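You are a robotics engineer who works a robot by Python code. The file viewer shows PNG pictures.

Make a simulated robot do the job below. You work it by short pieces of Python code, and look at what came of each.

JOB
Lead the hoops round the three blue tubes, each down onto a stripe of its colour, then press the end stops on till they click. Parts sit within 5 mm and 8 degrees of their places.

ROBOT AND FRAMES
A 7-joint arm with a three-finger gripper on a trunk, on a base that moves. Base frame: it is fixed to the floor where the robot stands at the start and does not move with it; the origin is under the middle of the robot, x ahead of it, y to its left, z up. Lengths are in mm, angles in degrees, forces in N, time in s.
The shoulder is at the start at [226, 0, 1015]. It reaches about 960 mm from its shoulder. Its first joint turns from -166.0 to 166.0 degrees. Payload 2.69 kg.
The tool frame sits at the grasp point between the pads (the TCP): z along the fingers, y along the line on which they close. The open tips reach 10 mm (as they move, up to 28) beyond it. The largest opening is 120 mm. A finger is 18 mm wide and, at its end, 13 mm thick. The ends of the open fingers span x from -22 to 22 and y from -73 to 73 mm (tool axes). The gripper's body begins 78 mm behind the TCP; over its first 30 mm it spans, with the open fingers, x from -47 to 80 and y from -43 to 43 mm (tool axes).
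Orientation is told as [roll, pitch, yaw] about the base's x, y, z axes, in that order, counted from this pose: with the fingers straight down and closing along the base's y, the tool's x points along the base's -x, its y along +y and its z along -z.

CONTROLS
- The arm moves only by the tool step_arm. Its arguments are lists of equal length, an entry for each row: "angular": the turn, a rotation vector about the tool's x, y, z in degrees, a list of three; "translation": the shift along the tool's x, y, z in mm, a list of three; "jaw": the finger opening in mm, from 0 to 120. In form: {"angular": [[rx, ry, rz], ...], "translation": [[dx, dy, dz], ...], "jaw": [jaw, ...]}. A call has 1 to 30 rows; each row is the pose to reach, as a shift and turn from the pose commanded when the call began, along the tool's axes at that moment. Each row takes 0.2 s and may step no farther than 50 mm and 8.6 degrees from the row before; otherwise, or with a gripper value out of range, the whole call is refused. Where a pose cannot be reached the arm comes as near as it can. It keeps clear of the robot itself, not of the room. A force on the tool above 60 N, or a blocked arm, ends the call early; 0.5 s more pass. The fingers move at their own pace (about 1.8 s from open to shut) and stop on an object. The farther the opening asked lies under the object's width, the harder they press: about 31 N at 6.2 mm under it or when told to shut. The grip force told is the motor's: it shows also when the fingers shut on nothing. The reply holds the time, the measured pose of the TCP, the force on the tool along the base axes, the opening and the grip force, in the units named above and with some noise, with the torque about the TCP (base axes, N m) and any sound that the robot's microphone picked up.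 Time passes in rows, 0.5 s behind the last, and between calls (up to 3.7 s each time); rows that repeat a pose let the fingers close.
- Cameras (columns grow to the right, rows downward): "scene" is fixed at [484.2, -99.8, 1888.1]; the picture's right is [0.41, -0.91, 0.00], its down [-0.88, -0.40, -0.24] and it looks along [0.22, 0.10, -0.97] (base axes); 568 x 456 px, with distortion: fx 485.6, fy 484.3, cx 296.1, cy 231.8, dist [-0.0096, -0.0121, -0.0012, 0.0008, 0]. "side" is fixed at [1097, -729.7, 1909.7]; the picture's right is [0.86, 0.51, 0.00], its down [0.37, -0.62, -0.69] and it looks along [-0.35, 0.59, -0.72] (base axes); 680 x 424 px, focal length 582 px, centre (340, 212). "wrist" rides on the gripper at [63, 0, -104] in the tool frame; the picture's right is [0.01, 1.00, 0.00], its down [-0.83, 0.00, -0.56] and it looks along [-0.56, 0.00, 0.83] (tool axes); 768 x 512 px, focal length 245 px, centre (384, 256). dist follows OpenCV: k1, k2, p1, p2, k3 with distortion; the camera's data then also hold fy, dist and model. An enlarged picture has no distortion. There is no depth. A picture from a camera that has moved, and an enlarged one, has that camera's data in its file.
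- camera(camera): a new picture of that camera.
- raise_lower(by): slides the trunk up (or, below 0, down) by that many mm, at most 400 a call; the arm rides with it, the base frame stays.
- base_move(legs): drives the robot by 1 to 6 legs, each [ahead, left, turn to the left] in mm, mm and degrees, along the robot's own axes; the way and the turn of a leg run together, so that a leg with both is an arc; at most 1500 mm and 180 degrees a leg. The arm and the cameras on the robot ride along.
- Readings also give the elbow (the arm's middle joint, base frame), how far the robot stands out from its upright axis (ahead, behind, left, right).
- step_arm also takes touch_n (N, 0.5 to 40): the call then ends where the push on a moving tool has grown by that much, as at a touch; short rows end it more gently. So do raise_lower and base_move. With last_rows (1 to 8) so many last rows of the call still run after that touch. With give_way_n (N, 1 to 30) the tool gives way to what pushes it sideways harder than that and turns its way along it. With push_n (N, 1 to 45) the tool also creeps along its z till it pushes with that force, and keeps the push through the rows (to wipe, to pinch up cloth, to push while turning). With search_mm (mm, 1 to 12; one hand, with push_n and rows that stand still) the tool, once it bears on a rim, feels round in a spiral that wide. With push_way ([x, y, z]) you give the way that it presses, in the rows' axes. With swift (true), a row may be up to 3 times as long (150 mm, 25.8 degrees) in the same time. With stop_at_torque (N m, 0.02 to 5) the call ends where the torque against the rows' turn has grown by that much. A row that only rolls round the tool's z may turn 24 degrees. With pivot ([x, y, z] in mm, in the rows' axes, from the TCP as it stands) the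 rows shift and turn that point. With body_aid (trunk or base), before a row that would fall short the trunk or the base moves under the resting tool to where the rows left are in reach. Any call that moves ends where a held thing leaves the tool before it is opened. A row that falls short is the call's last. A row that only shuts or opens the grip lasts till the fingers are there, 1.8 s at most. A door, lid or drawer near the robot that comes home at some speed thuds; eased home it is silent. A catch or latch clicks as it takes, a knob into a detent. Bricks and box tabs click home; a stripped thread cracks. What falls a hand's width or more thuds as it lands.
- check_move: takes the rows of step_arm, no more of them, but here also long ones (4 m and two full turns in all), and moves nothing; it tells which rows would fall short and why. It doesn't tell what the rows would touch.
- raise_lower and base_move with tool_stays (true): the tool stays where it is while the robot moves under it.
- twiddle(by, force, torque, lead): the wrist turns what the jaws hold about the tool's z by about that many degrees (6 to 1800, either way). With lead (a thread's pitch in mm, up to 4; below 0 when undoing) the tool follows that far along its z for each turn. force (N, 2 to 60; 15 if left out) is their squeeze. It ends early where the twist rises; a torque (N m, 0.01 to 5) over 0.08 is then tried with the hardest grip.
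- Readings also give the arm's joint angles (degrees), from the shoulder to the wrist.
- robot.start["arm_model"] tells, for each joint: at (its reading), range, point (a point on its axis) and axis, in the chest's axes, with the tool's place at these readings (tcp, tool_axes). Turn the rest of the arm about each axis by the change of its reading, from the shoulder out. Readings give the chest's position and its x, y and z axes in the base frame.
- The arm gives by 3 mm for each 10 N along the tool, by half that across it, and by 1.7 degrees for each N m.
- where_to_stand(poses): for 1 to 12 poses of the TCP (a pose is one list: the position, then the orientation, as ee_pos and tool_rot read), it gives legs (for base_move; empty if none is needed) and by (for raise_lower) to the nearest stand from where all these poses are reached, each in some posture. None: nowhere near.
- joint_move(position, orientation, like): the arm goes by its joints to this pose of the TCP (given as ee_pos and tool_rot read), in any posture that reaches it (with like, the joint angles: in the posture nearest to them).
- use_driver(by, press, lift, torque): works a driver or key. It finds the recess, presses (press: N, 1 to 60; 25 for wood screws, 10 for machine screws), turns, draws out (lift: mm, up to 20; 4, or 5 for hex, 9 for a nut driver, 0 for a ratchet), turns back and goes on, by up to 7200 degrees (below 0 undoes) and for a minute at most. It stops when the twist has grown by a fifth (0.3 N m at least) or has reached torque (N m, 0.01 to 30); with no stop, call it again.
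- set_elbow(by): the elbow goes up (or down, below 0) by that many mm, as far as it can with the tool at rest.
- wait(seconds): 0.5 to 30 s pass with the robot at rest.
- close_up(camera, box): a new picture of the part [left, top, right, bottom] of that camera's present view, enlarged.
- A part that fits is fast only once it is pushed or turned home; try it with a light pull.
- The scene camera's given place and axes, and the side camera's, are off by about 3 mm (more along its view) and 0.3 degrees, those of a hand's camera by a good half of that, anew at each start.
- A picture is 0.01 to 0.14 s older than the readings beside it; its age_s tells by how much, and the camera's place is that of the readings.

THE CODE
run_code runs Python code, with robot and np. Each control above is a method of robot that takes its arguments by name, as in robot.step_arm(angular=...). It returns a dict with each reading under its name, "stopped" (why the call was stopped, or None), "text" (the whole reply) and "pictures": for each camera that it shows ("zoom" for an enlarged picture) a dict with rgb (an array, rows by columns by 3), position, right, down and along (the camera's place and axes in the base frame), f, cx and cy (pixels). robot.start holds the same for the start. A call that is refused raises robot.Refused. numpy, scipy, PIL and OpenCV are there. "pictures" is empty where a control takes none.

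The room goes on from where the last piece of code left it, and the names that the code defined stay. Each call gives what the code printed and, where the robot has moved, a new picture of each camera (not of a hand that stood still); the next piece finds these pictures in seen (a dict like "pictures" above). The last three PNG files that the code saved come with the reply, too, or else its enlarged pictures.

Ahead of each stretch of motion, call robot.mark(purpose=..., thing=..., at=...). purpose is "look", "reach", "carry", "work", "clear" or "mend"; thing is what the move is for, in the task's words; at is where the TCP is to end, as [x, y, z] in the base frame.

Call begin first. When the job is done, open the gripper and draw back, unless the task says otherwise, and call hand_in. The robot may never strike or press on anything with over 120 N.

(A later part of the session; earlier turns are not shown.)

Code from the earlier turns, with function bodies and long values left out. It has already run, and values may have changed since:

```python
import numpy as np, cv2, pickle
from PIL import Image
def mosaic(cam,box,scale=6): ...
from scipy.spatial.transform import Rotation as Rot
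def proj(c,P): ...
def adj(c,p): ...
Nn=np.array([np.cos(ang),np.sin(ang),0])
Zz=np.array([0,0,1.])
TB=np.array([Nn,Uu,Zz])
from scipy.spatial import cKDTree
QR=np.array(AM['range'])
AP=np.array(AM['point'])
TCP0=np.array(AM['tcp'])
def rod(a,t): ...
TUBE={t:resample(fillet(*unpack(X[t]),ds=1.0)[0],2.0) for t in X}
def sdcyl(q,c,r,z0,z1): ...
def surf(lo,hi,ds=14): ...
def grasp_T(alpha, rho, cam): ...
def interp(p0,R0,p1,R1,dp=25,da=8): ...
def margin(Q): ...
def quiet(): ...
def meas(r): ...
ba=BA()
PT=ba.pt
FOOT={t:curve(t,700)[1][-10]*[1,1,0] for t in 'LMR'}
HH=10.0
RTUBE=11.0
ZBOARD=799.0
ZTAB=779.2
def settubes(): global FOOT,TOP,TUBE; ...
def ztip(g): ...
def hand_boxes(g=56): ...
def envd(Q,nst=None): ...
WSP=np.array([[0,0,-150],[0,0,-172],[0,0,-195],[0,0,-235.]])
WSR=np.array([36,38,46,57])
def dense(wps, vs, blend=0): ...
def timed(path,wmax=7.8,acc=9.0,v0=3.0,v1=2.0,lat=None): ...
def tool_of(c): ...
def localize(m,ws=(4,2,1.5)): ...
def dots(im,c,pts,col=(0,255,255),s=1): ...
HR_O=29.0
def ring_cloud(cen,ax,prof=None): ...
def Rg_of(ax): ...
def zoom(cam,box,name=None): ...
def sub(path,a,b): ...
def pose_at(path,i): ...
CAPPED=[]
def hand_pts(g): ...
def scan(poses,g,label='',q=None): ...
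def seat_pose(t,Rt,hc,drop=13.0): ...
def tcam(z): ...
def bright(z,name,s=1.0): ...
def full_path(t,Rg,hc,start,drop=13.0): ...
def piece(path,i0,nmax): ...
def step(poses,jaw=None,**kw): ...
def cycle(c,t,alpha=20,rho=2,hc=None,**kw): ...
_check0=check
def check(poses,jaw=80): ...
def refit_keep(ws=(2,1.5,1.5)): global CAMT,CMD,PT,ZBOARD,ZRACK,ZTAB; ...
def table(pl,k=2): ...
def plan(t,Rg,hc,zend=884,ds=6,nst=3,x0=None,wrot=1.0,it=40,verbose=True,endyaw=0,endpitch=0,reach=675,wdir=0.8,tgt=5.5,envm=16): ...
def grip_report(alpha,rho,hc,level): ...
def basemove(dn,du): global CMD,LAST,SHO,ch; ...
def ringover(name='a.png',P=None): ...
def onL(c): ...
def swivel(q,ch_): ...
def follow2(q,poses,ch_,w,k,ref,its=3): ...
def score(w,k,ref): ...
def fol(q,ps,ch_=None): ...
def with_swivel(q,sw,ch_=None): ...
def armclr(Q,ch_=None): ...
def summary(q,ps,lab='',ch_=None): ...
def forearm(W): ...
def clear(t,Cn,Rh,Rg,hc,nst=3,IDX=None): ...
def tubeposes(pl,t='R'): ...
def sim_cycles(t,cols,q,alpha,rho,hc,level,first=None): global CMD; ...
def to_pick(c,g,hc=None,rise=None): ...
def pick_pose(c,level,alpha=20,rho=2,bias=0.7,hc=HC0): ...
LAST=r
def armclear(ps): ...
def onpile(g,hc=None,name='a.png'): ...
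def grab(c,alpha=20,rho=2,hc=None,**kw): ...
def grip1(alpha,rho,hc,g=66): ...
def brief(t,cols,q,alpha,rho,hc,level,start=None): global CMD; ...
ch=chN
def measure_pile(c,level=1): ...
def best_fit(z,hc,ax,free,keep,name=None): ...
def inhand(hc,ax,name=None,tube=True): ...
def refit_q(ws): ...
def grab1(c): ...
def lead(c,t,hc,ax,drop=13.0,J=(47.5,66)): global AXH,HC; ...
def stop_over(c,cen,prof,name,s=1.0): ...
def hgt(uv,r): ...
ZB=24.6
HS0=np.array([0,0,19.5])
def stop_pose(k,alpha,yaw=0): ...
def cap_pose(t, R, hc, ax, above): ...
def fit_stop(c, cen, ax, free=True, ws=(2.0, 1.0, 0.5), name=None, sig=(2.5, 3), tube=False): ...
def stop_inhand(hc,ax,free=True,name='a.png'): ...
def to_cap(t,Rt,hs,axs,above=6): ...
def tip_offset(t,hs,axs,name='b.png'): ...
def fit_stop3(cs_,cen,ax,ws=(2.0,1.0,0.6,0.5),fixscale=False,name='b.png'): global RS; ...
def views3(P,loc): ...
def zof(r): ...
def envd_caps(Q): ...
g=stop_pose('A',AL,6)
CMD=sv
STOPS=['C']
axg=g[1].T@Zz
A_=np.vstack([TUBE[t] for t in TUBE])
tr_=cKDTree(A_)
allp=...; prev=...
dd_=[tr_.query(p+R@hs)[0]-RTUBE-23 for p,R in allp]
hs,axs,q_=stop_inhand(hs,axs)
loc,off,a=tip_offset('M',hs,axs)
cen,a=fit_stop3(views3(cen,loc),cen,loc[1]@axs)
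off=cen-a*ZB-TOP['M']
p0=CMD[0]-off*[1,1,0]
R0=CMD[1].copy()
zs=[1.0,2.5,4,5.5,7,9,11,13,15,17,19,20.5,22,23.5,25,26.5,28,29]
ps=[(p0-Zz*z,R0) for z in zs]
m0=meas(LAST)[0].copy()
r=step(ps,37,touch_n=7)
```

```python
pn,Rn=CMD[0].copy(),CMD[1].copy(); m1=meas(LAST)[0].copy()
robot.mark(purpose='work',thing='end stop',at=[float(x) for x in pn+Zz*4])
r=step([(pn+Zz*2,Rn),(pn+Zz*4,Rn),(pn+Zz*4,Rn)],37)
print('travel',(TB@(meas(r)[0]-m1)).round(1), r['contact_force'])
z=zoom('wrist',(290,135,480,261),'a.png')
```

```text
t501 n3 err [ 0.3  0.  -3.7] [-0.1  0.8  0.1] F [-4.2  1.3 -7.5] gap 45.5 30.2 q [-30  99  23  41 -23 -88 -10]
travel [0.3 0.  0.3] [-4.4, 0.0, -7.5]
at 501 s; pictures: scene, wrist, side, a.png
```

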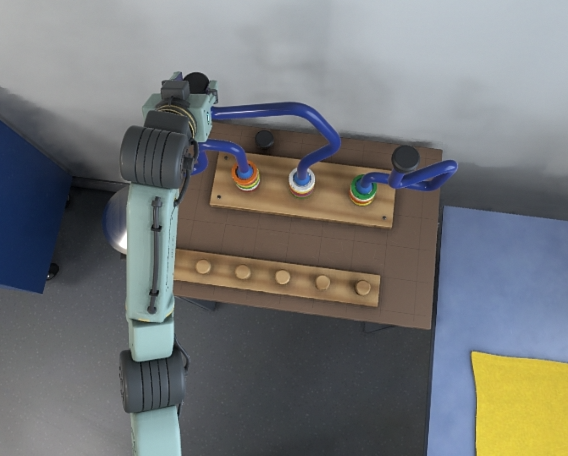

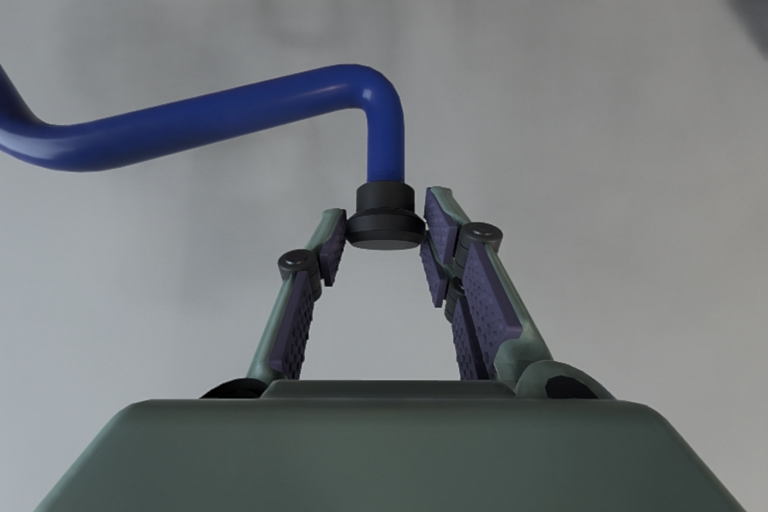

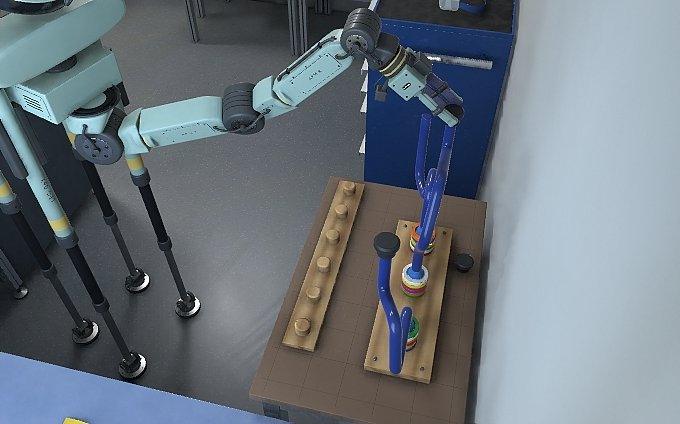

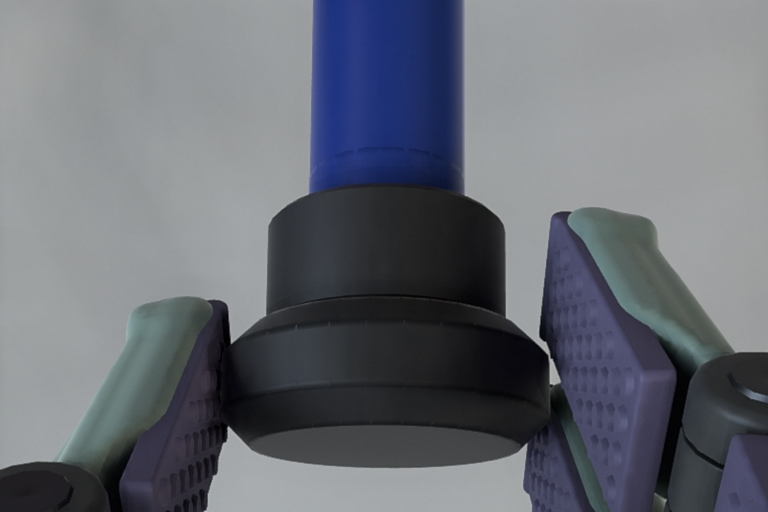

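```python
robot.mark(purpose='clear',thing='end stop',at=[float(x) for x in pn])
r=step([(pn+Zz*0.4,Rn),(pn+Zz*0.4,Rn)],[37,66])
CAPPED.append('M')
m=mosaic('wrist',[0,0,768,300],scale=3); CMD=list(localize(m,(4,2,1.0))); quiet()
print(TB@CMD[0])
print(WSP,WSR)
for t in 'LM':
    T_=TUBE[t]@TB.T; print(t); print(T_[::max(1,len(T_)//30)].round(0))
```

```text
t502 n2 err [-0.7 -0.4 -0.5] [-0.1  0.3 -0.1] F [ 0.3 -0.9 -0.3] gap 66.1 0.1 q [-30  98  23  42 -22 -87 -10]
loc 265 res 0.11 tool-cmd [-0.3 -0.8 -2.3] [-0.22  0.09 -0.17]
[ 815.68  -15.51 1188.72]
[[   0.    0. -150.]
 [   0.    0. -172.]
 [   0.    0. -195.]
 [   0.    0. -235.]] [36 38 46 57]
L
[[ 771.  107. 1069.]
 [ 771.  107. 1049.]
 [ 771.  107. 1029.]
 [ 771.  107. 1009.]
 [ 771.  107.  989.]
 [ 771.  107.  969.]
 [ 771.  107.  949.]
 [ 771.  107.  929.]
 [ 771.  106.  909.]
 [ 774.  100.  891.]
 [ 779.   84.  881.]
 [ 786.   65.  880.]
 [ 793.   47.  881.]
 [ 799.   30.  889.]
 [ 804.   23.  907.]
 [ 806.   22.  927.]
 [ 808.   22.  946.]
 [ 809.   20.  966.]
 [ 811.   10.  983.]
 [ 811.   -8.  989.]
 [ 811.  -28.  989.]
 [ 812.  -48.  985.]
 [ 812.  -60.  970.]
 [ 812.  -63.  951.]
 [ 812.  -63.  931.]
 [ 811.  -63.  911.]
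 [ 811.  -63.  891.]
 [ 811.  -63.  871.]
 [ 811.  -63.  851.]
 [ 811.  -63.  831.]
 [ 811.  -63.  811.]]
M
[[ 831.  -13. 1169.]
 [ 831.  -13. 1149.]
 [ 831.  -13. 1129.]
 [ 831.  -13. 1109.]
 [ 831.  -22. 1092.]
 [ 831.  -42. 1091.]
 [ 831.  -60. 1098.]
 [ 831.  -79. 1105.]
 [ 831.  -98. 1112.]
 [ 831. -116. 1120.]
 [ 831. -135. 1127.]
 [ 832. -154. 1134.]
 [ 831. -173. 1140.]
 [ 831. -192. 1138.]
 [ 829. -208. 1125.]
 [ 828. -219. 1109.]
 [ 826. -230. 1092.]
 [ 825. -240. 1075.]
 [ 823. -250. 1058.]
 [ 821. -252. 1038.]
 [ 819. -246. 1019.]
 [ 818. -235. 1003.]
 [ 816. -222.  987.]
 [ 814. -210.  971.]
 [ 813. -201.  954.]
 [ 812. -195.  935.]
 [ 812. -193.  915.]
 [ 812. -193.  895.]
 [ 812. -193.  875.]
 [ 812. -193.  855.]
 [ 812. -193.  835.]
 [ 812. -193.  815.]]
at 502 s; pictures: scene, wrist, side, q.png
```

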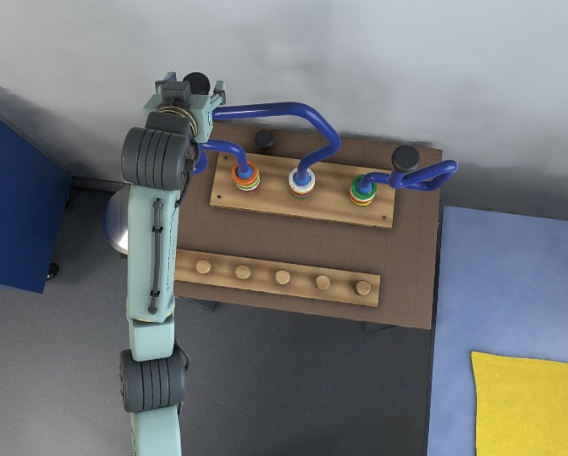

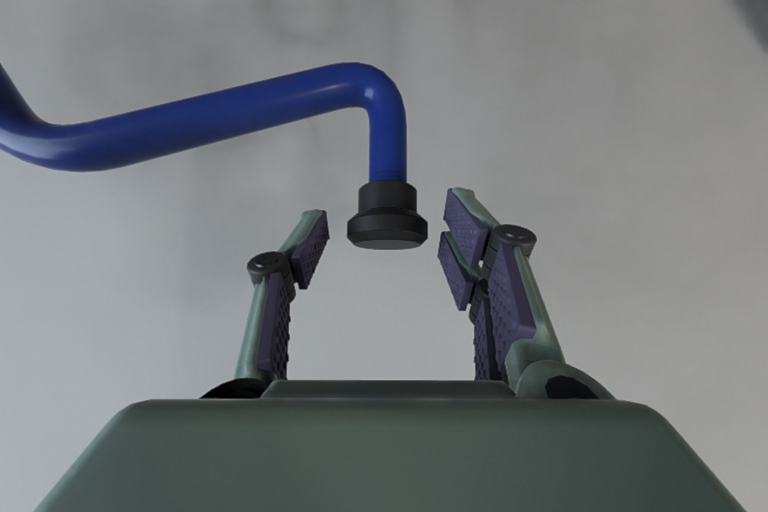

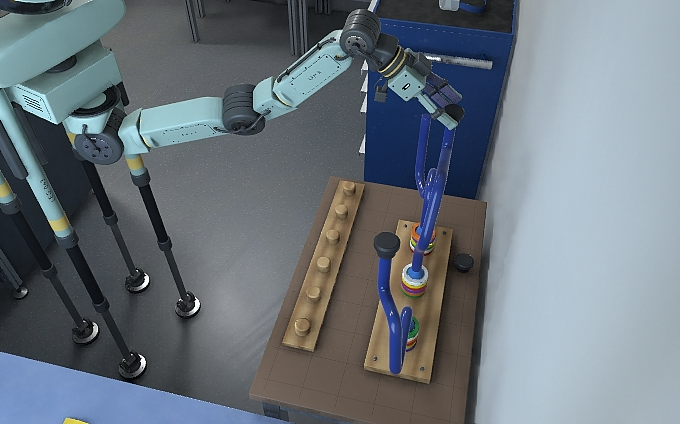

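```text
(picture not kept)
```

```python
trT=cKDTree(np.vstack([TUBE[t] for t in TUBE]))
def ddall(Q):
    d=np.minimum(envd(Q),trT.query(Q)[0]-RTUBE)
    for t in 'LMR':
        d=np.minimum(d,sdcyl(Q,FOOT[t],18,790,880))
        d=np.minimum(d,sdcyl(Q,FOOT[t],HR_O,790,ZBOARD+HH*6))
    for t in CAPPED: d=np.minimum(d,sdcyl(Q,TOP[t],23,TOP[t][2]-17,TOP[t][2]+18))
    return d
sv=STOPS; STOPS=[]
F66,B66=hand_pts(62)
for al in (40,45,50,55,60,65,70):
    row=[]
    for yw in (8,12,16,20,24,28,32):
        p,R=stop_pose('C',al,yw)
        row.append('%3.0f/%3.0f/%3.0f'%(ddall(p+F66@R.T).min(),ddall(p+B66@R.T).min(),(ddall(p+WSP@R.T)-WSR).min()))
    print(al,' | '.join(row))
STOPS=sv
```

```text
40   1/-14/  1 |   1/-15/  9 |   1/-16/ 16 |  -2/-16/ 13 |  -3/-16/  3 |  -3/-10/ -8 |  -3/-15/-18
45   4/-14/ -4 |   3/-14/  4 |   0/-10/ 11 |  -1/-11/ 12 |  -1/-11/  2 |  -2/ -9/ -8 |  -4/-15/-18
50   5/ -7/ -7 |   3/ -8/  1 |   1/ -6/  8 |   1/ -7/ 14 |  -1/ -8/  5 |  -3/ -7/ -4 |  -4/-12/-13
55   6/ -7/ -9 |   4/ -7/ -2 |   3/ -2/  6 |   1/ -3/ 13 |  -1/ -3/ 11 |  -2/ -3/  4 |  -2/ -6/ -4
60   7/ -7/-10 |   5/ -7/ -4 |   3/ -1/  3 |   0/  3/ 10 |  -0/  3/ 17 |  -1/  2/ 14 |  -3/ -1/  8
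65   8/ -1/ -6 |   5/ -4/ -0 |   3/ -0/  5 |   2/  6/ 11 |   0/  8/ 17 |  -2/  6/ 20 |  -4/  6/ 22
70   8/  7/ -2 |   6/  8/  0 |   4/  7/  2 |   2/  9/  4 |  -0/ 13/  7 |  -2/ 11/  9 |  -3/ 10/ 11
at 502 s; pictures: none, as the robot has not moved
```

```python
def stop_poseC(alpha,yaw,cam='down',hz=19.5,dz=0):
    R=rod(Zz,np.radians(yaw))@TB.T@grasp_T(alpha,0,cam); return PT['C']*[1,1,0]+Zz*(ZTAB+ZB+dz)-R@np.array([0,0,hz]),R
sv=STOPS; STOPS=[]
F60,B60=hand_pts(60)
for cam in ('down','up'):
    print(cam)
    for al in (35,40,45,50,55,60,64,68,72):
        row=[]
        for yw in (12,15,18,21,24,27):
            p,R=stop_poseC(al,yw,cam)
            row.append('%3.0f/%3.0f/%3.0f'%(ddall(p+F60@R.T).min(),ddall(p+B60@R.T).min(),(ddall(p+WSP@R.T)-WSR).min()))
        print(al,' | '.join(row))
for cam,al,yw in (('down',65,20),('down',68,22),('up',55,21),('up',50,20),('up',60,22)):
    p,R=stop_poseC(al,yw,cam)
    for nm,S in (('F',F60),('B',B60)):
        d=ddall(p+S@R.T); i=d.argmin(); print(cam,al,yw,nm,d[i].round(1),S[i].round(0),(TB@(p+R@S[i])).round(0))
    print('W',(ddall(p+WSP@R.T)-WSR).round(0), ((p+WSP@R.T)@TB.T).round(0).tolist())
STOPS=sv
print(ztip(60),ztip(46))
```

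```text
down
35  -1/-22/ 12 |  -2/-20/ 17 |  -2/-22/ 17 |  -2/-19/ 11 |  -3/-15/  4 |  -4/-12/ -2
40   1/-15/  9 |   1/-16/ 14 |  -0/-16/ 18 |  -2/-16/ 11 |  -3/-15/  3 |  -3/-10/ -5
45   3/-14/  4 |   1/ -9/ 10 |  -1/-10/ 15 |  -1/-11/  9 |  -1/-10/  2 |  -1/ -9/ -6
50   3/ -8/  1 |   1/ -7/  6 |   1/ -6/ 12 |   1/ -7/ 11 |  -0/ -7/  5 |  -2/ -6/ -2
55   4/ -7/ -2 |   3/ -2/  4 |   3/ -2/  9 |   1/ -3/ 15 |  -1/ -3/ 11 |  -2/ -3/  6
60   6/ -7/ -4 |   4/ -2/  2 |   2/  3/  7 |   0/  3/ 12 |  -1/  3/ 17 |  -1/  3/ 16
64   6/ -6/ -1 |   4/ -2/  3 |   2/  3/  8 |   1/  8/ 12 |   1/  7/ 17 |  -1/  6/ 21
68   6/  3/  4 |   4/  3/  6 |   3/  5/  7 |   2/  8/  9 |   0/ 11/ 10 |  -1/ 10/ 12
72   7/ 12/ -3 |   5/ 11/ -1 |   3/ 11/  1 |   2/ 13/  2 |  -0/ 15/  4 |  -2/ 15/  6
up
35   2/-22/ 12 |   2/-20/ 17 |   2/-15/ 17 |   2/-12/ 11 |   2/-12/  4 |   2/-12/ -2
40   3/-15/  9 |   3/-14/ 14 |   3/-14/ 18 |   3/-10/ 11 |   3/ -6/  3 |   3/ -8/ -5
45   4/-14/  4 |   4/ -9/ 10 |   4/ -6/ 15 |   4/ -6/  9 |   4/ -6/  2 |   4/ -3/ -6
50   5/ -8/  1 |   5/ -7/  6 |   5/ -4/ 12 |   5/  1/ 11 |   5/  1/  5 |   5/  1/ -2
55   6/ -7/ -2 |   6/ -2/  4 |   6/ -1/  9 |   6/  2/ 15 |   6/  5/ 11 |   6/  7/  6
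60   7/ -7/ -4 |   7/ -2/  2 |   7/  3/  7 |   7/  5/ 12 |   7/  8/ 17 |   7/ 11/ 16
64   9/ -6/ -1 |   9/ -2/  3 |   9/  3/  8 |   9/  8/ 12 |   9/ 12/ 17 |   8/ 14/ 21
68  10/  3/  4 |  10/  3/  6 |  10/  5/  7 |  10/  8/  9 |   9/ 12/ 10 |   7/ 11/ 12
72  11/  4/ -3 |  11/  4/ -1 |  11/  3/  1 |  10/  3/  2 |   9/  3/  4 |   7/  3/  6
down 65 20 F 1.5 [22. 43. 13.] [882. -55. 800.]
down 65 20 B 6.0 [  28.   43. -141.] [816. -79. 937.]
W [16. 14. 11. 16.] [[851.0, -112.0, 957.0], [842.0, -116.0, 977.0], [833.0, -119.0, 998.0], [817.0, -125.0, 1034.0]]
down 68 22 F 1.6 [22. 43. 20.] [884. -56. 795.]
down 68 22 B 9.5 [  28.   43. -141.] [823. -80. 942.]
W [22. 19. 16.  9.] [[860.0, -112.0, 961.0], [852.0, -115.0, 981.0], [844.0, -118.0, 1002.0], [830.0, -124.0, 1040.0]]
up 55 21 F 6.1 [-22.  30.  27.] [ 916. -121.  785.]
up 55 21 B 1.8 [-28. -43. -87.] [825. -78. 875.]
W [15. 16. 15. 19.] [[828.0, -123.0, 942.0], [816.0, -127.0, 960.0], [804.0, -132.0, 979.0], [782.0, -140.0, 1012.0]]
up 50 20 F 5.0 [-22.  30.  27.] [ 917. -120.  784.]
up 50 20 B -0.9 [-28. -43. -87.] [819. -78. 867.]
W [15. 19. 14. 18.] [[816.0, -125.0, 933.0], [803.0, -130.0, 950.0], [789.0, -135.0, 968.0], [765.0, -144.0, 999.0]]
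up 60 22 F 7.4 [-22.  30.  27.] [ 915. -121.  786.]
up 60 22 B 5.9 [-28. -43. -87.] [831. -77. 882.]
W [16. 15. 14. 24.] [[840.0, -120.0, 950.0], [830.0, -124.0, 969.0], [819.0, -128.0, 989.0], [801.0, -136.0, 1024.0]]
26.6465599313403 27.740433434916874
at 502 s; pictures: none, as the robot has not moved
```

```python
z1=zoom('scene',(225,105,335,205),'a.png'); z2=zoom('side',(400,205,500,300),'b.png'); z3=zoom('side',(330,0,480,125),'c.png')
```

```text
at 502 s; pictures: a.png, b.png, c.png
```

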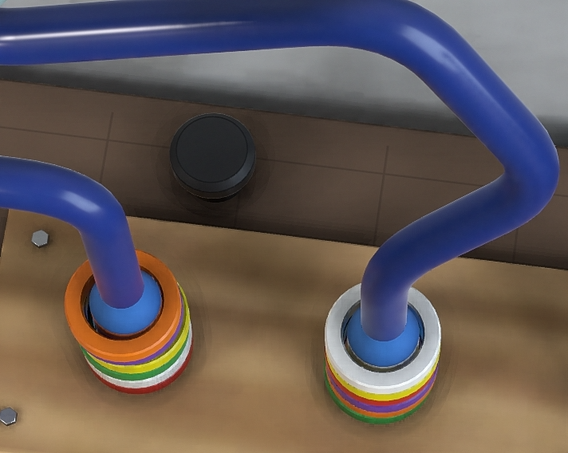

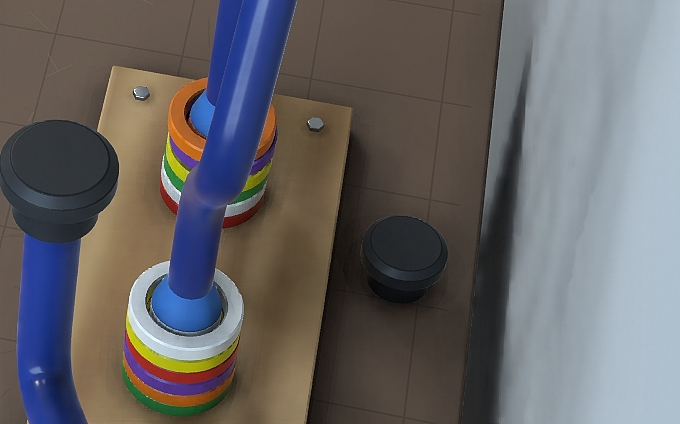

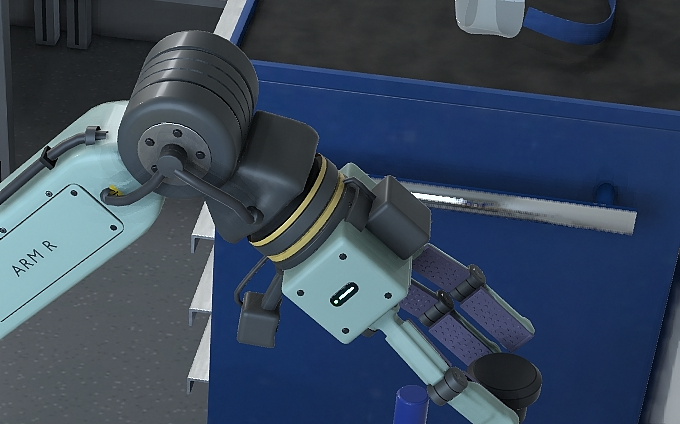

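```python
ims=[]
for cam,k,hw in (('side','D',32),('scene','S',32)):
    b=adj(robot.start['pictures'][cam],ba.cam[k]); c=PT['C']*[1,1,0]+Zz*800-Nn*15; uv=proj(b,c)
    z=adj(zoom(cam,[uv[0]-hw*1.2,uv[1]-hw,uv[0]+hw*1.2,uv[1]+hw]),ba.cam[k]); im=(np.sqrt(z['rgb'].astype(np.float32))*16).clip(0,255).astype(np.uint8).copy()
    dots(im,z,ring_cloud(PT['C']*[1,1,0]+Zz*ZTAB,Zz,[(17,0.8),(22.75,28.6),(19,32.6)])[::5])
    dots(im,z,np.array([[882,u,799] for u in np.arange(-180,16,4.)])@TB,(255,255,0))
    dots(im,z,np.array([[962,u,779] for u in np.arange(-180,16,4.)])@TB,(255,0,0))
    ims.append(im[:424])
Image.fromarray(np.hstack(ims)).save('a.png')
print(np.linalg.norm(AP[3]-AP[1]),np.linalg.norm(AP[5]-AP[3]),np.linalg.norm(TCP0-AP[5]),QR.tolist())
print(LAST['joint angles'],swivel(np.array(LAST['joint angles']),ch))
```

```text
361.70956581213056 361.7497753973042 235.40002124044082 [[-164.0, 164.0], [-66.0, 124.0], [-147.0, 147.0], [2.0, 147.0], [-164.0, 164.0], [-115.0, 115.0], [-172.0, 172.0]]
[-30.2, 98.5, 22.9, 42.2, -22.5, -87.4, -10.4] -25.79075650157528
at 502 s; pictures: a.png
```

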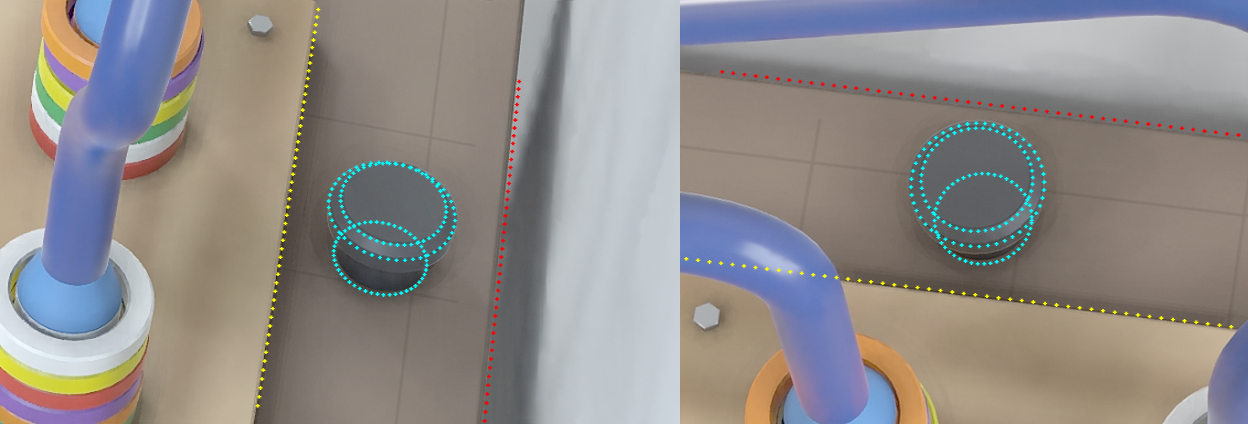

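```python
from scipy.optimize import minimize
from scipy.ndimage import map_coordinates
from scipy.interpolate import BSpline
import time
sv=STOPS; STOPS=[]
G0=np.array([600,-290,770.]); GS=2.5
gn,gu,gz=np.arange(600,985,GS),np.arange(-290,60,GS),np.arange(770,1230,GS)
t0=time.time()
GRID=np.zeros((len(gn),len(gu),len(gz)),np.float32)
UU,ZZ=np.meshgrid(gu,gz,indexing='ij')
for i,n_ in enumerate(gn):
    GRID[i]=ddall(np.stack([np.full(UU.size,n_),UU.ravel(),ZZ.ravel()],1)@TB).reshape(UU.shape)
STOPS=sv
print(time.time()-t0)
def gd(Qt): return map_coordinates(GRID,((Qt.reshape(-1,3)-G0)/GS).T,order=1,mode='nearest').reshape(Qt.shape[:-1])
def Rtab(al,yw): return rod(np.array([0,0,1.]),np.radians(yw))@grasp_T(al,0,'down')
def hp2(g):
    f,r_=hand_boxes(g); return np.vstack([surf(*b,ds=7) for b in f]),np.vstack([surf(*b,ds=6) for b in r_])
F56,B56=hp2(56); F46,B46=hp2(46); print(len(F56),len(B56))
for al in (60,62,64,66,68):
    row=[]
    for yw in (16,18,20,22,24):
        R=Rtab(al,yw); p=TB@PT['C']*[1,1,0]+[0,0,ZTAB+ZB+1.5]-R@HS0
        row.append('%4.1f/%4.1f/%4.1f'%(gd(p+F56@R.T).min(),gd(p+B56@R.T).min(),(gd(p+WSP@R.T)-WSR).min()))
    print(al,' | '.join(row))
```

```text
13.064159631729126
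104 468
60  4.1/-0.6/ 3.8 |  3.0/ 2.7/ 7.3 |  2.1/ 4.8/10.7 |  1.2/ 4.0/14.1 |  1.0/ 3.4/17.6
62  4.1/-0.5/ 4.2 |  3.1/ 2.7/ 7.4 |  2.3/ 6.0/10.7 |  1.5/ 6.1/13.9 |  1.5/ 5.5/17.2
64  4.4/-0.6/ 5.2 |  3.5/ 2.8/ 8.2 |  2.8/ 6.0/11.3 |  2.3/ 8.5/14.3 |  2.0/ 7.9/17.3
66  4.7/ 0.6/ 7.0 |  4.0/ 3.1/ 9.7 |  3.4/ 6.0/11.8 |  2.8/ 9.2/12.8 |  1.7/10.5/13.9
68  5.1/ 3.4/ 4.7 |  4.5/ 4.9/ 5.8 |  3.6/ 7.0/ 6.9 |  2.5/ 9.5/ 8.0 |  1.4/12.3/ 9.1
at 502 s; pictures: none, as the robot has not moved
```

```python
AL,YW=65.,22.
RC=Rtab(AL,YW); pC=TB@PT['C']*[1,1,0]+[0,0,ZTAB+ZB+1.2]-RC@HS0; xC=np.r_[pC,AL,YW]; print(xC)
axC=RC.T@np.array([0,0,1.]); hC=HS0-axC*1.2
# held stop's surface in the tool frame
e1=np.array([0,1.,0]); e2=np.cross(axC,e1)
SP=np.array([hC+axC*(h-ZB)+r_*(np.cos(t)*e1+np.sin(t)*e2) for r_,h in ((17,0),(22.75,20.5),(22.75,28.6)) for t in np.arange(0,6.28,0.39)])
R00=grasp_T(0,0,'down')
def Rs_(X): return (Rot.from_euler('ZY',np.c_[X[:,4],X[:,3]],degrees=True).as_matrix())@R00
print(np.abs(Rs_(xC[None])[0]-RC).max())
def clr(X,mode):
    R=Rs_(X); p=X[:,None,:3]; T=lambda S:p+np.einsum('nij,kj->nki',R,S)
    F,B=(F56,B56) if mode=='in' else (F46,B46)
    f=gd(T(F)); b=gd(T(B)); w=gd(T(WSP))-WSR
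    s=gd(T(SP)) if mode=='out' else None
    return f,b,w,s
def optpath(X0,mode,nfix0,nfix1,wsm=0.02,N=50,want=16):
    K=len(X0); kn=np.r_[[0]*3,np.linspace(0,1,K-2),[1]*3]; Bm=BSpline.design_matrix(np.linspace(0,1,N),kn,3).toarray(); W=np.array([1,1,1,3,3.])
    def pc(X):
        f,b,w,s=clr(X,mode); parts=[f+3,b,w]+([s+2] if s is not None else []); c=0
        for d in parts:
            m=-1.5*np.log(np.exp(-np.clip(d,-40,60)/1.5).sum(1)); c=c+np.exp(-(m-want)/4.)
        return c
    D2=np.diff(np.eye(N),2,axis=0)@Bm; D1=np.diff(np.eye(N),1,axis=0)@Bm
    def fun(v):
        C=X0.copy(); C[nfix0:K-nfix1]=v.reshape(-1,5)/W; X=Bm@C; c=pc(X); G=np.zeros_like(X)
        for j in range(5):
            d=np.zeros(5); d[j]=0.4/W[j]; G[:,j]=(pc(X+d)-pc(X-d))/(2*d[j])
        a2=(D2@C)*W; a1=(D1@C)*W
        J=c.sum()+wsm*40*(a2**2).sum()+wsm*(a1**2).sum(); g_=Bm.T@G+2*wsm*(40*D2.T@a2+D1.T@a1)*W
        return J,(g_/W)[nfix0:K-nfix1].ravel()
    o=minimize(fun,(X0[nfix0:K-nfix1]*W).ravel(),jac=True,method='L-BFGS-B',options=dict(maxiter=70))
    C=X0.copy(); C[nfix0:K-nfix1]=o.x.reshape(-1,5)/W
    return BSpline(kn,C,3)(np.linspace(0,1,200))
def show(X,mode):
    f,b,w,s=clr(X,mode)
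    for i in list(range(0,len(X),12))+[len(X)-1]: print(X[i].round(0),'f %.1f b %.1f w %.1f'%(f[i].min(),b[i].min(),w[i].min()),'' if s is None else 's %.1f'%s[i].min())
    print('min',f.min().round(1),b.min().round(1),w.min().round(1))
X0=np.array([xC,xC+[0,0,8,0,0],[908,-94,850,62,21],[895,-102,875,58,18],[870,-115,900,55,14],[840,-125,915,55,10],[805,-130,925,55,6],[775,-130,935,57,4],[740,-128,950,60,2.]])
t0=time.time(); XO=optpath(X0,'out',2,1); print(time.time()-t0); show(XO,'out')
```

```text
[910.87 -90.97 822.42  65.    22.  ]
3.3306690738754696e-16
13.793818950653076
[911. -91. 822.  65.  22.] f 3.1 b 9.2 w 14.6 s 0.0
[911. -94. 839.  62.  22.] f 11.3 b 11.9 w 11.0 s 15.8
[ 911. -101.  864.   55.   21.] f 20.4 b 17.4 w 14.5 s 21.3
[ 909. -108.  892.   50.   20.] f 21.9 b 14.4 w 20.8 s 22.2
[ 903. -113.  915.   48.   18.] f 27.7 b 17.8 w 22.8 s 26.9
[ 895. -117.  934.   48.   16.] f 36.7 b 20.4 w 24.8 s 34.9
[ 885. -122.  950.   48.   15.] f 36.7 b 21.8 w 25.9 s 45.0
[ 873. -128.  961.   48.   14.] f 34.0 b 23.7 w 33.5 s 56.2
[ 861. -133.  971.   48.   13.] f 33.8 b 24.5 w 38.5 s 57.7
[ 847. -135.  978.   48.   12.] f 31.6 b 25.2 w 45.2 s 49.2
[ 833. -135.  983.   49.   11.] f 27.6 b 22.6 w 53.4 s 42.7
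[ 818. -134.  985.   51.    9.] f 23.8 b 24.8 w 63.3 s 38.3
[ 803. -133.  984.   53.    8.] f 21.3 b 31.1 w 74.8 s 35.6
[ 788. -134.  979.   54.    7.] f 21.2 b 35.7 w 86.8 s 35.0
[ 773. -133.  973.   56.    5.] f 21.7 b 38.3 w 98.4 s 37.7
[ 760. -132.  965.   57.    4.] f 25.9 b 42.6 w 109.0 s 43.4
[ 747. -129.  955.   59.    3.] f 32.8 b 48.6 w 119.0 s 51.4
[ 740. -128.  950.   60.    2.] f 37.7 b 53.1 w 124.7 s 55.4
min 3.1 9.2 11.0
at 502 s; pictures: none, as the robot has not moved
```

```python
def W_(x): return (np.asarray(x[:3],float)@TB, TB.T@Rtab(x[3],x[4]))
X0=np.array([xC,xC+[0,0,8,0,0],[911,-98,855,57,22],[908,-108,892,50,20],[895,-117,934,47,16],[865,-130,968,46,13],[825,-135,985,45,11],[785,-134,992,44,9],[745,-130,1000,43,8.]])
XI=optpath(X0,'in',1,1); show(XI,'in')
X0=np.array([xC,xC+[0,0,8,0,0],[911,-98,855,57,22],[908,-108,892,50,20],[895,-117,934,47,16],[865,-130,968,46,13],[825,-135,985,46,12],[780,-130,1000,46,12],[750,-100,1030,48,14.],[745,-40,1075,52,18.]])
XO=optpath(X0,'out',2,2); show(XO,'out')
```

```text
[911. -91. 822.  65.  22.] f 2.4 b 9.2 w 14.6 
[ 915. -103.  849.   58.   19.] f 16.4 b 16.8 w 16.7 
[ 915. -109.  875.   52.   17.] f 16.2 b 15.5 w 17.9 
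[ 913. -114.  900.   48.   14.] f 18.8 b 17.3 w 19.9 
[ 909. -119.  922.   46.   13.] f 23.0 b 17.6 w 23.2 
[ 903. -125.  942.   44.   12.] f 29.1 b 21.7 w 26.4 
[ 894. -129.  958.   43.   12.] f 38.0 b 22.4 w 30.7 
[ 883. -133.  971.   42.   11.] f 38.6 b 23.0 w 36.2 
[ 870. -135.  981.   41.   11.] f 34.9 b 24.9 w 42.5 
[ 856. -137.  990.   41.   11.] f 33.0 b 24.5 w 50.9 
[ 842. -138.  997.   41.   10.] f 30.2 b 25.7 w 60.7 
[ 828. -138. 1003.   41.   10.] f 26.6 b 25.5 w 72.2 
[ 813. -137. 1006.   41.   10.] f 23.9 b 30.1 w 85.3 
[ 798. -137. 1007.   42.    9.] f 25.2 b 38.5 w 99.4 
[ 783. -135. 1006.   42.    9.] f 27.0 b 48.9 w 113.6 
[ 768. -134. 1004.   42.    9.] f 31.4 b 58.8 w 127.8 
[ 754. -131. 1002.   43.    8.] f 36.1 b 69.2 w 141.8 
[ 745. -130. 1000.   43.    8.] f 40.3 b 75.8 w 149.9 
min 2.4 9.2 14.6
[911. -91. 822.  65.  22.] f 3.1 b 9.2 w 14.6 s 0.0
[911. -95. 840.  62.  22.] f 12.0 b 12.5 w 11.2 s 17.0
[ 911. -103.  866.   55.   21.] f 20.5 b 17.6 w 15.9 s 21.4
[ 908. -109.  893.   50.   20.] f 22.9 b 14.7 w 20.2 s 23.1
[ 902. -113.  917.   48.   18.] f 29.1 b 19.3 w 21.4 s 28.5
[ 894. -117.  937.   47.   17.] f 37.7 b 20.3 w 25.2 s 36.1
[ 884. -123.  953.   46.   16.] f 36.8 b 22.1 w 30.1 s 45.0
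[ 873. -129.  966.   45.   15.] f 35.1 b 23.4 w 37.2 s 55.6
[ 860. -133.  977.   45.   15.] f 34.2 b 25.1 w 43.4 s 57.1
[ 846. -134.  984.   44.   14.] f 31.7 b 27.2 w 52.8 s 50.6
[ 832. -136.  990.   44.   13.] f 29.1 b 23.7 w 65.1 s 44.3
[ 816. -138.  993.   44.   12.] f 27.2 b 24.3 w 78.9 s 38.9
[ 801. -139.  996.   44.   12.] f 24.2 b 31.7 w 92.6 s 37.1
[ 787. -136. 1000.   45.   12.] f 27.0 b 44.1 w 105.1 s 41.0
[ 773. -129. 1007.   45.   12.] f 30.0 b 60.5 w 115.7 s 37.7
[ 760. -114. 1020.   47.   13.] f 34.0 b 75.1 w 124.5 s 32.3
[ 749.  -77. 1047.   49.   16.] f 51.5 b 70.5 w 134.2 s 31.7
[ 745.  -40. 1075.   52.   18.] f 54.2 b 63.7 w 124.1 s 47.1
min 3.1 9.2 11.2
at 502 s; pictures: none, as the robot has not moved
```

```python
def lin(a,b,n): return [np.asarray(a,float)+(np.asarray(b,float)-a)*t for t in np.linspace(0,1,n+1)[1:]]
def capx(t,al,yw,hc,above):
    R=Rtab(al,yw); return np.r_[TB@TOP[t]+[0,0,above+ZB]-R@hc,al,yw]
qnow=np.array(LAST['joint angles'],float)
xnow=np.r_[TB@CMD[0],40,6]
def simul(dn,du,ywL,verbose=True):
    d=np.array([dn,du,0,0,0.]); pre=XI[-1]-d
    s1=[W_(x) for x in lin(xnow,xnow+[-46,-5,25,0,0],4)+lin(xnow+[-46,-5,25,0,0],pre,16)]
    Q1,E1=fol(qnow,s1)
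    ch2=(ch[0]+np.array([dn,du,0.])@TB,ch[1])
    s2=[W_(x) for x in XI[::-1][::8]]+[W_(xC)]
    Q2,E2=fol(Q1[-1],s2,ch2)
    e=capx('L',AL,ywL,hC,6)
    s3=[W_(x) for x in list(XO[::8])+lin(XO[-1],e+[-15,-20,14,0,0],8)+lin(e+[-15,-20,14,0,0],e,3)+lin(e,e-[0,0,24,0,0],3)]
    Q3,E3=fol(Q2[-1],s3,ch2)
    Q=np.vstack([Q1,Q2,Q3])
    print(dn,du,ywL,'err %.3f %.3f %.3f'%(E1.max(),E2.max(),E3.max()),'q6',Q1[:,5].min().round(),Q2[:,5].min().round(),Q3[:,5].min().round(),'q4@C',Q2[-1,3].round(),'margin',margin(Q).round().astype(int),'swivel',[round(swivel(q,c)) for q,c in ((Q1[-1],ch),(Q2[-1],ch2),(Q3[-1],ch2))],'arm clr',armclr(np.vstack([Q2,Q3]),ch2).min().round())
    return Q1,Q2,Q3
for dn,du in ((105,0),(120,0),(105,-50),(100,-90),(115,-90)):
    for yl in (10,22,32): simul(dn,du,yl)
```

```text
105 0 10 err 0.017 0.016 0.215 q6 -115.0 -115.0 -115.0 q4@C 45.0 margin [105  26 105  38 104   0 135] swivel [-29, -28, -49] arm clr 22.0
105 0 22 err 0.017 0.016 0.225 q6 -115.0 -115.0 -115.0 q4@C 45.0 margin [105  25 100  38 104   0 131] swivel [-29, -28, -55] arm clr 22.0
105 0 32 err 0.017 0.016 0.233 q6 -115.0 -115.0 -115.0 q4@C 45.0 margin [105  23  96  38 104   0 125] swivel [-29, -28, -60] arm clr 22.0
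120 0 10 err 0.057 0.053 0.206 q6 -115.0 -115.0 -115.0 q4@C 52.0 margin [101  26 102  35  99   0 130] swivel [-31, -31, -53] arm clr 22.0
120 0 22 err 0.057 0.053 0.217 q6 -115.0 -115.0 -115.0 q4@C 52.0 margin [101  24  98  35 100   0 126] swivel [-31, -31, -58] arm clr 22.0
120 0 32 err 0.057 0.053 0.226 q6 -115.0 -115.0 -115.0 q4@C 52.0 margin [102  22  94  35  99   0 121] swivel [-31, -31, -64] arm clr 22.0
105 -50 10 err 0.000 0.000 0.187 q6 -115.0 -115.0 -115.0 q4@C 45.0 margin [104  26 108  37 108   0 139] swivel [-27, -27, -44] arm clr 22.0
105 -50 22 err 0.000 0.000 0.196 q6 -115.0 -115.0 -115.0 q4@C 45.0 margin [104  26 105  37 109   0 138] swivel [-27, -27, -49] arm clr 22.0
105 -50 32 err 0.000 0.000 0.203 q6 -115.0 -115.0 -115.0 q4@C 45.0 margin [104  24 101  37 110   0 132] swivel [-27, -27, -54] arm clr 22.0
100 -90 10 err 0.000 0.000 0.147 q6 -113.0 -113.0 -115.0 q4@C 42.0 margin [105  26 114  38 115   0 143] swivel [-25, -26, -37] arm clr 22.0
100 -90 22 err 0.000 0.000 0.154 q6 -113.0 -113.0 -115.0 q4@C 42.0 margin [106  26 111  38 117   0 143] swivel [-25, -26, -41] arm clr 22.0
100 -90 32 err 0.000 0.000 0.160 q6 -113.0 -113.0 -115.0 q4@C 42.0 margin [106  25 108  38 119   0 140] swivel [-25, -26, -45] arm clr 22.0
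115 -90 10 err 0.000 0.000 0.175 q6 -115.0 -115.0 -115.0 q4@C 50.0 margin [101  26 110  35 109   0 142] swivel [-24, -26, -42] arm clr 22.0
115 -90 22 err 0.000 0.000 0.183 q6 -115.0 -115.0 -115.0 q4@C 50.0 margin [101  26 107  35 111   0 142] swivel [-24, -26, -46] arm clr 22.0
115 -90 32 err 0.000 0.000 0.190 q6 -115.0 -115.0 -115.0 q4@C 50.0 margin [102  25 103  35 112   0 137] swivel [-24, -26, -50] arm clr 22.0
at 502 s; pictures: none, as the robot has not moved
```

```python
for dn,du in ((82,0),(88,0),(82,-50),(80,-90),(85,-90)):
    for yl in (0,15): simul(dn,du,yl)
def equiv_check(dn,du,yl):
    d=np.array([dn,du,0,0,0.]); e=capx('L',AL,yl,hC,6)
    xs=[xnow+[-46,-5,25,0,0]]+[x-d for x in list(XI[::-1][::40])+[xC]+list(XO[20::40])+[XO[-1],e+[-15,-20,14,0,0],e,e-[0,0,24,0,0]]]
    print(dn,du,yl,len(xs),_check0([W_(x) for x in xs],56))
for a_ in ((88,0,15),(85,-90,15),(100,0,15)): equiv_check(*a_)
```

```text
82 0 0 err 0.000 0.000 0.160 q6 -113.0 -113.0 -115.0 q4@C 28.0 margin [110  26 112  26 111   0 136] swivel [-29, -28, -39] arm clr 22.0
82 0 15 err 0.000 0.000 0.170 q6 -113.0 -113.0 -115.0 q4@C 28.0 margin [110  26 108  26 113   0 136] swivel [-29, -28, -45] arm clr 22.0
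88 0 0 err 0.000 0.000 0.176 q6 -113.0 -113.0 -115.0 q4@C 33.0 margin [109  26 111  31 108   0 135] swivel [-29, -28, -41] arm clr 22.0
88 0 15 err 0.000 0.000 0.187 q6 -113.0 -113.0 -115.0 q4@C 33.0 margin [109  26 106  31 111   0 135] swivel [-29, -28, -47] arm clr 22.0
82 -50 0 err 0.000 0.000 0.127 q6 -112.0 -112.0 -115.0 q4@C 29.0 margin [110  26 116  27 116   0 140] swivel [-27, -27, -34] arm clr 22.0
82 -50 15 err 0.000 0.000 0.136 q6 -112.0 -112.0 -115.0 q4@C 29.0 margin [110  26 113  27 119   0 140] swivel [-27, -27, -38] arm clr 22.0
80 -90 0 err 0.000 0.000 0.089 q6 -110.0 -110.0 -115.0 q4@C 26.0 margin [111  25 117  24 122   0 143] swivel [-25, -26, -28] arm clr 22.0
80 -90 15 err 0.000 0.000 0.097 q6 -110.0 -110.0 -115.0 q4@C 26.0 margin [111  26 117  24 126   0 143] swivel [-25, -26, -31] arm clr 22.0
85 -90 0 err 0.000 0.000 0.104 q6 -111.0 -111.0 -115.0 q4@C 31.0 margin [109  25 117  29 120   0 143] swivel [-25, -26, -30] arm clr 22.0
85 -90 15 err 0.000 0.000 0.112 q6 -111.0 -111.0 -115.0 q4@C 31.0 margin [110  26 117  29 123   0 143] swivel [-25, -26, -33] arm clr 22.0
88 0 15 16 every row is in reach
85 -90 15 16 every row is in reach
100 0 15 16 every row is in reach
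at 502 s; pictures: scene, wrist, side
```

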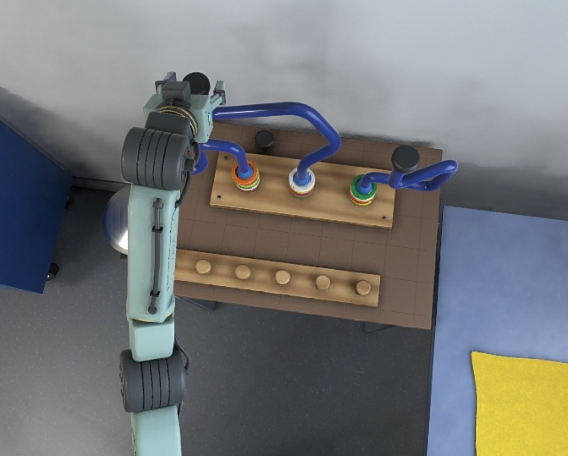

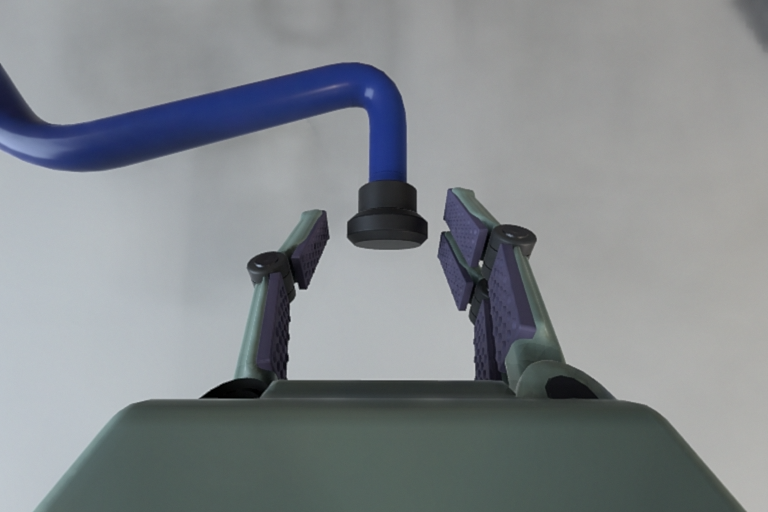

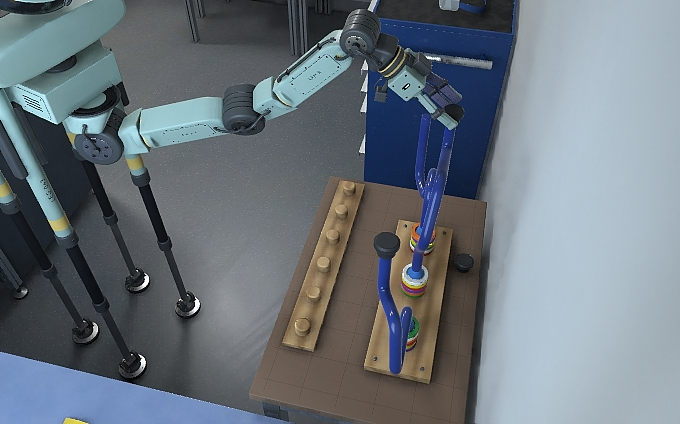

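```python
DN=92
pre=W_([760-DN,-133,1003,38,9])
p,R=CMD; bk=-R[:,2]*[1,1,0]; bk/=np.linalg.norm(bk)
ps=timed(dense([(p,R),(p+bk*62+Zz*4,R),pre],[18,40],8),acc=7)
scan(ps,66); Q=summary(LAST['joint angles'],ps); print(Q[-1].round(),len(ps)); print(check(ps,66))
```

```text
scan  finger/body/wrist [  9.6  29.7 118. ] at [0. 0. 0.]
 err 0.000 margin [129  26 113  41 141   6 140] min|q6| 89 step 7.0 swivel [-26 -28] -30 clr 139
[ -35.   60.   34.  106.  -11. -109.  -32.] 15
every row is in reach
at 502 s; pictures: scene, wrist, side
```

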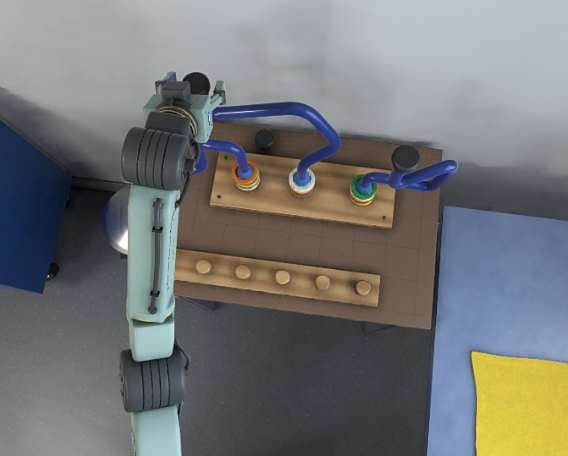

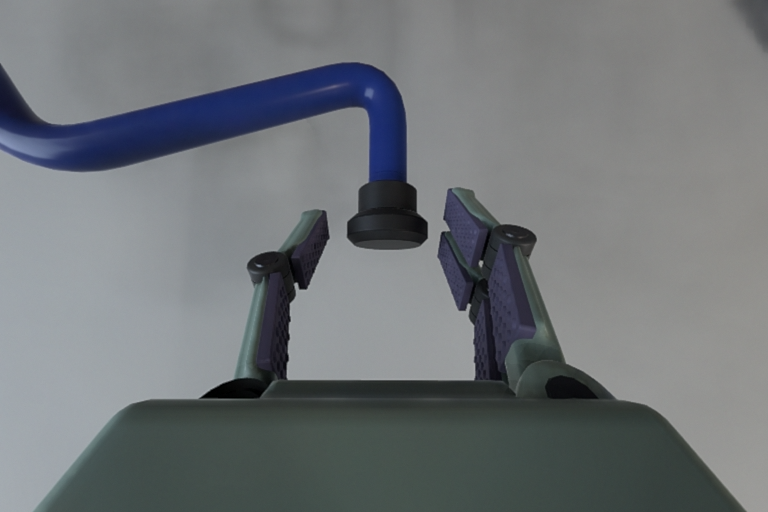

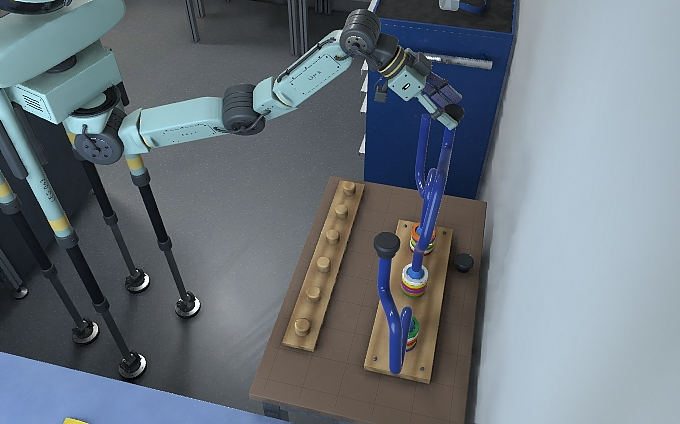

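```python
robot.mark(purpose='reach',thing='end stop',at=[float(x) for x in W_(xC)[0]])
r=step(ps,[66]*7+[56]*(len(ps)-7))
basemove(DN,0)
m=mosaic('wrist',[0,0,768,300],scale=3); loc=localize(m,(6,3,1.5,1.0)); quiet()
print(TB@loc[0], TB@CMD[0])
```

```text
t506 n15 err [-1.3  0.9  1.5] [0.2 0.2 0.1] F [ 0.5  0.3 -0.2] gap 55.9 0.0 q [ -34   60   33  106  -10 -109  -32]
None [-91.8, -42.0, -0.2] [-34.0, 59.8, 33.3, 106.2, -10.5, -109.4, -31.7] [414.2, 124.3, 859.0]
shoulder [ 113.71  -81.13 1016.35] read-cmd [0.42 1.32 0.3 ]
loc 701 res 0.13 tool-cmd [-0.8  0.3  0.6] [0.17 0.4  0.1 ]
[ 759.1  -132.13 1003.55] [ 759.92 -132.45 1003.  ]
at 507 s; pictures: scene, wrist, side, q.png
```

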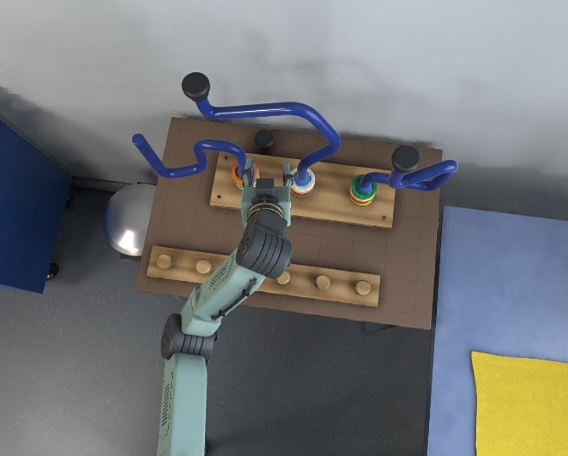

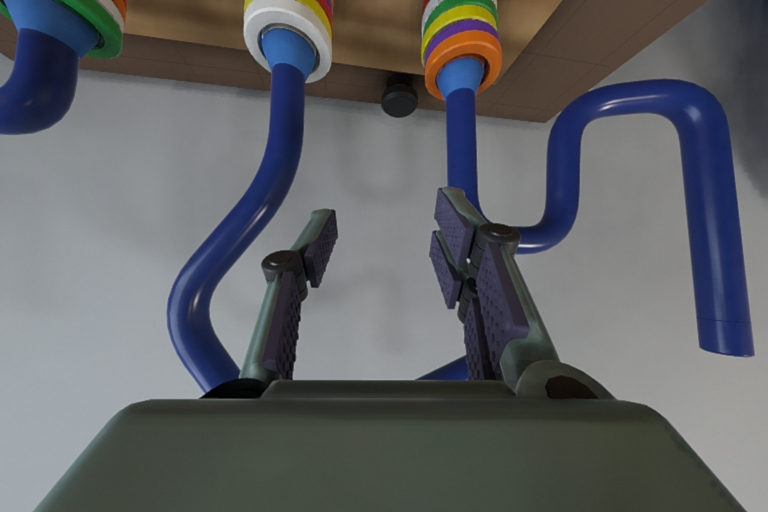

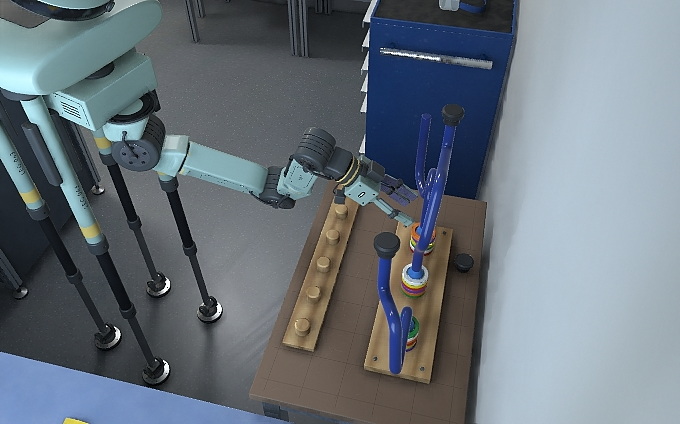

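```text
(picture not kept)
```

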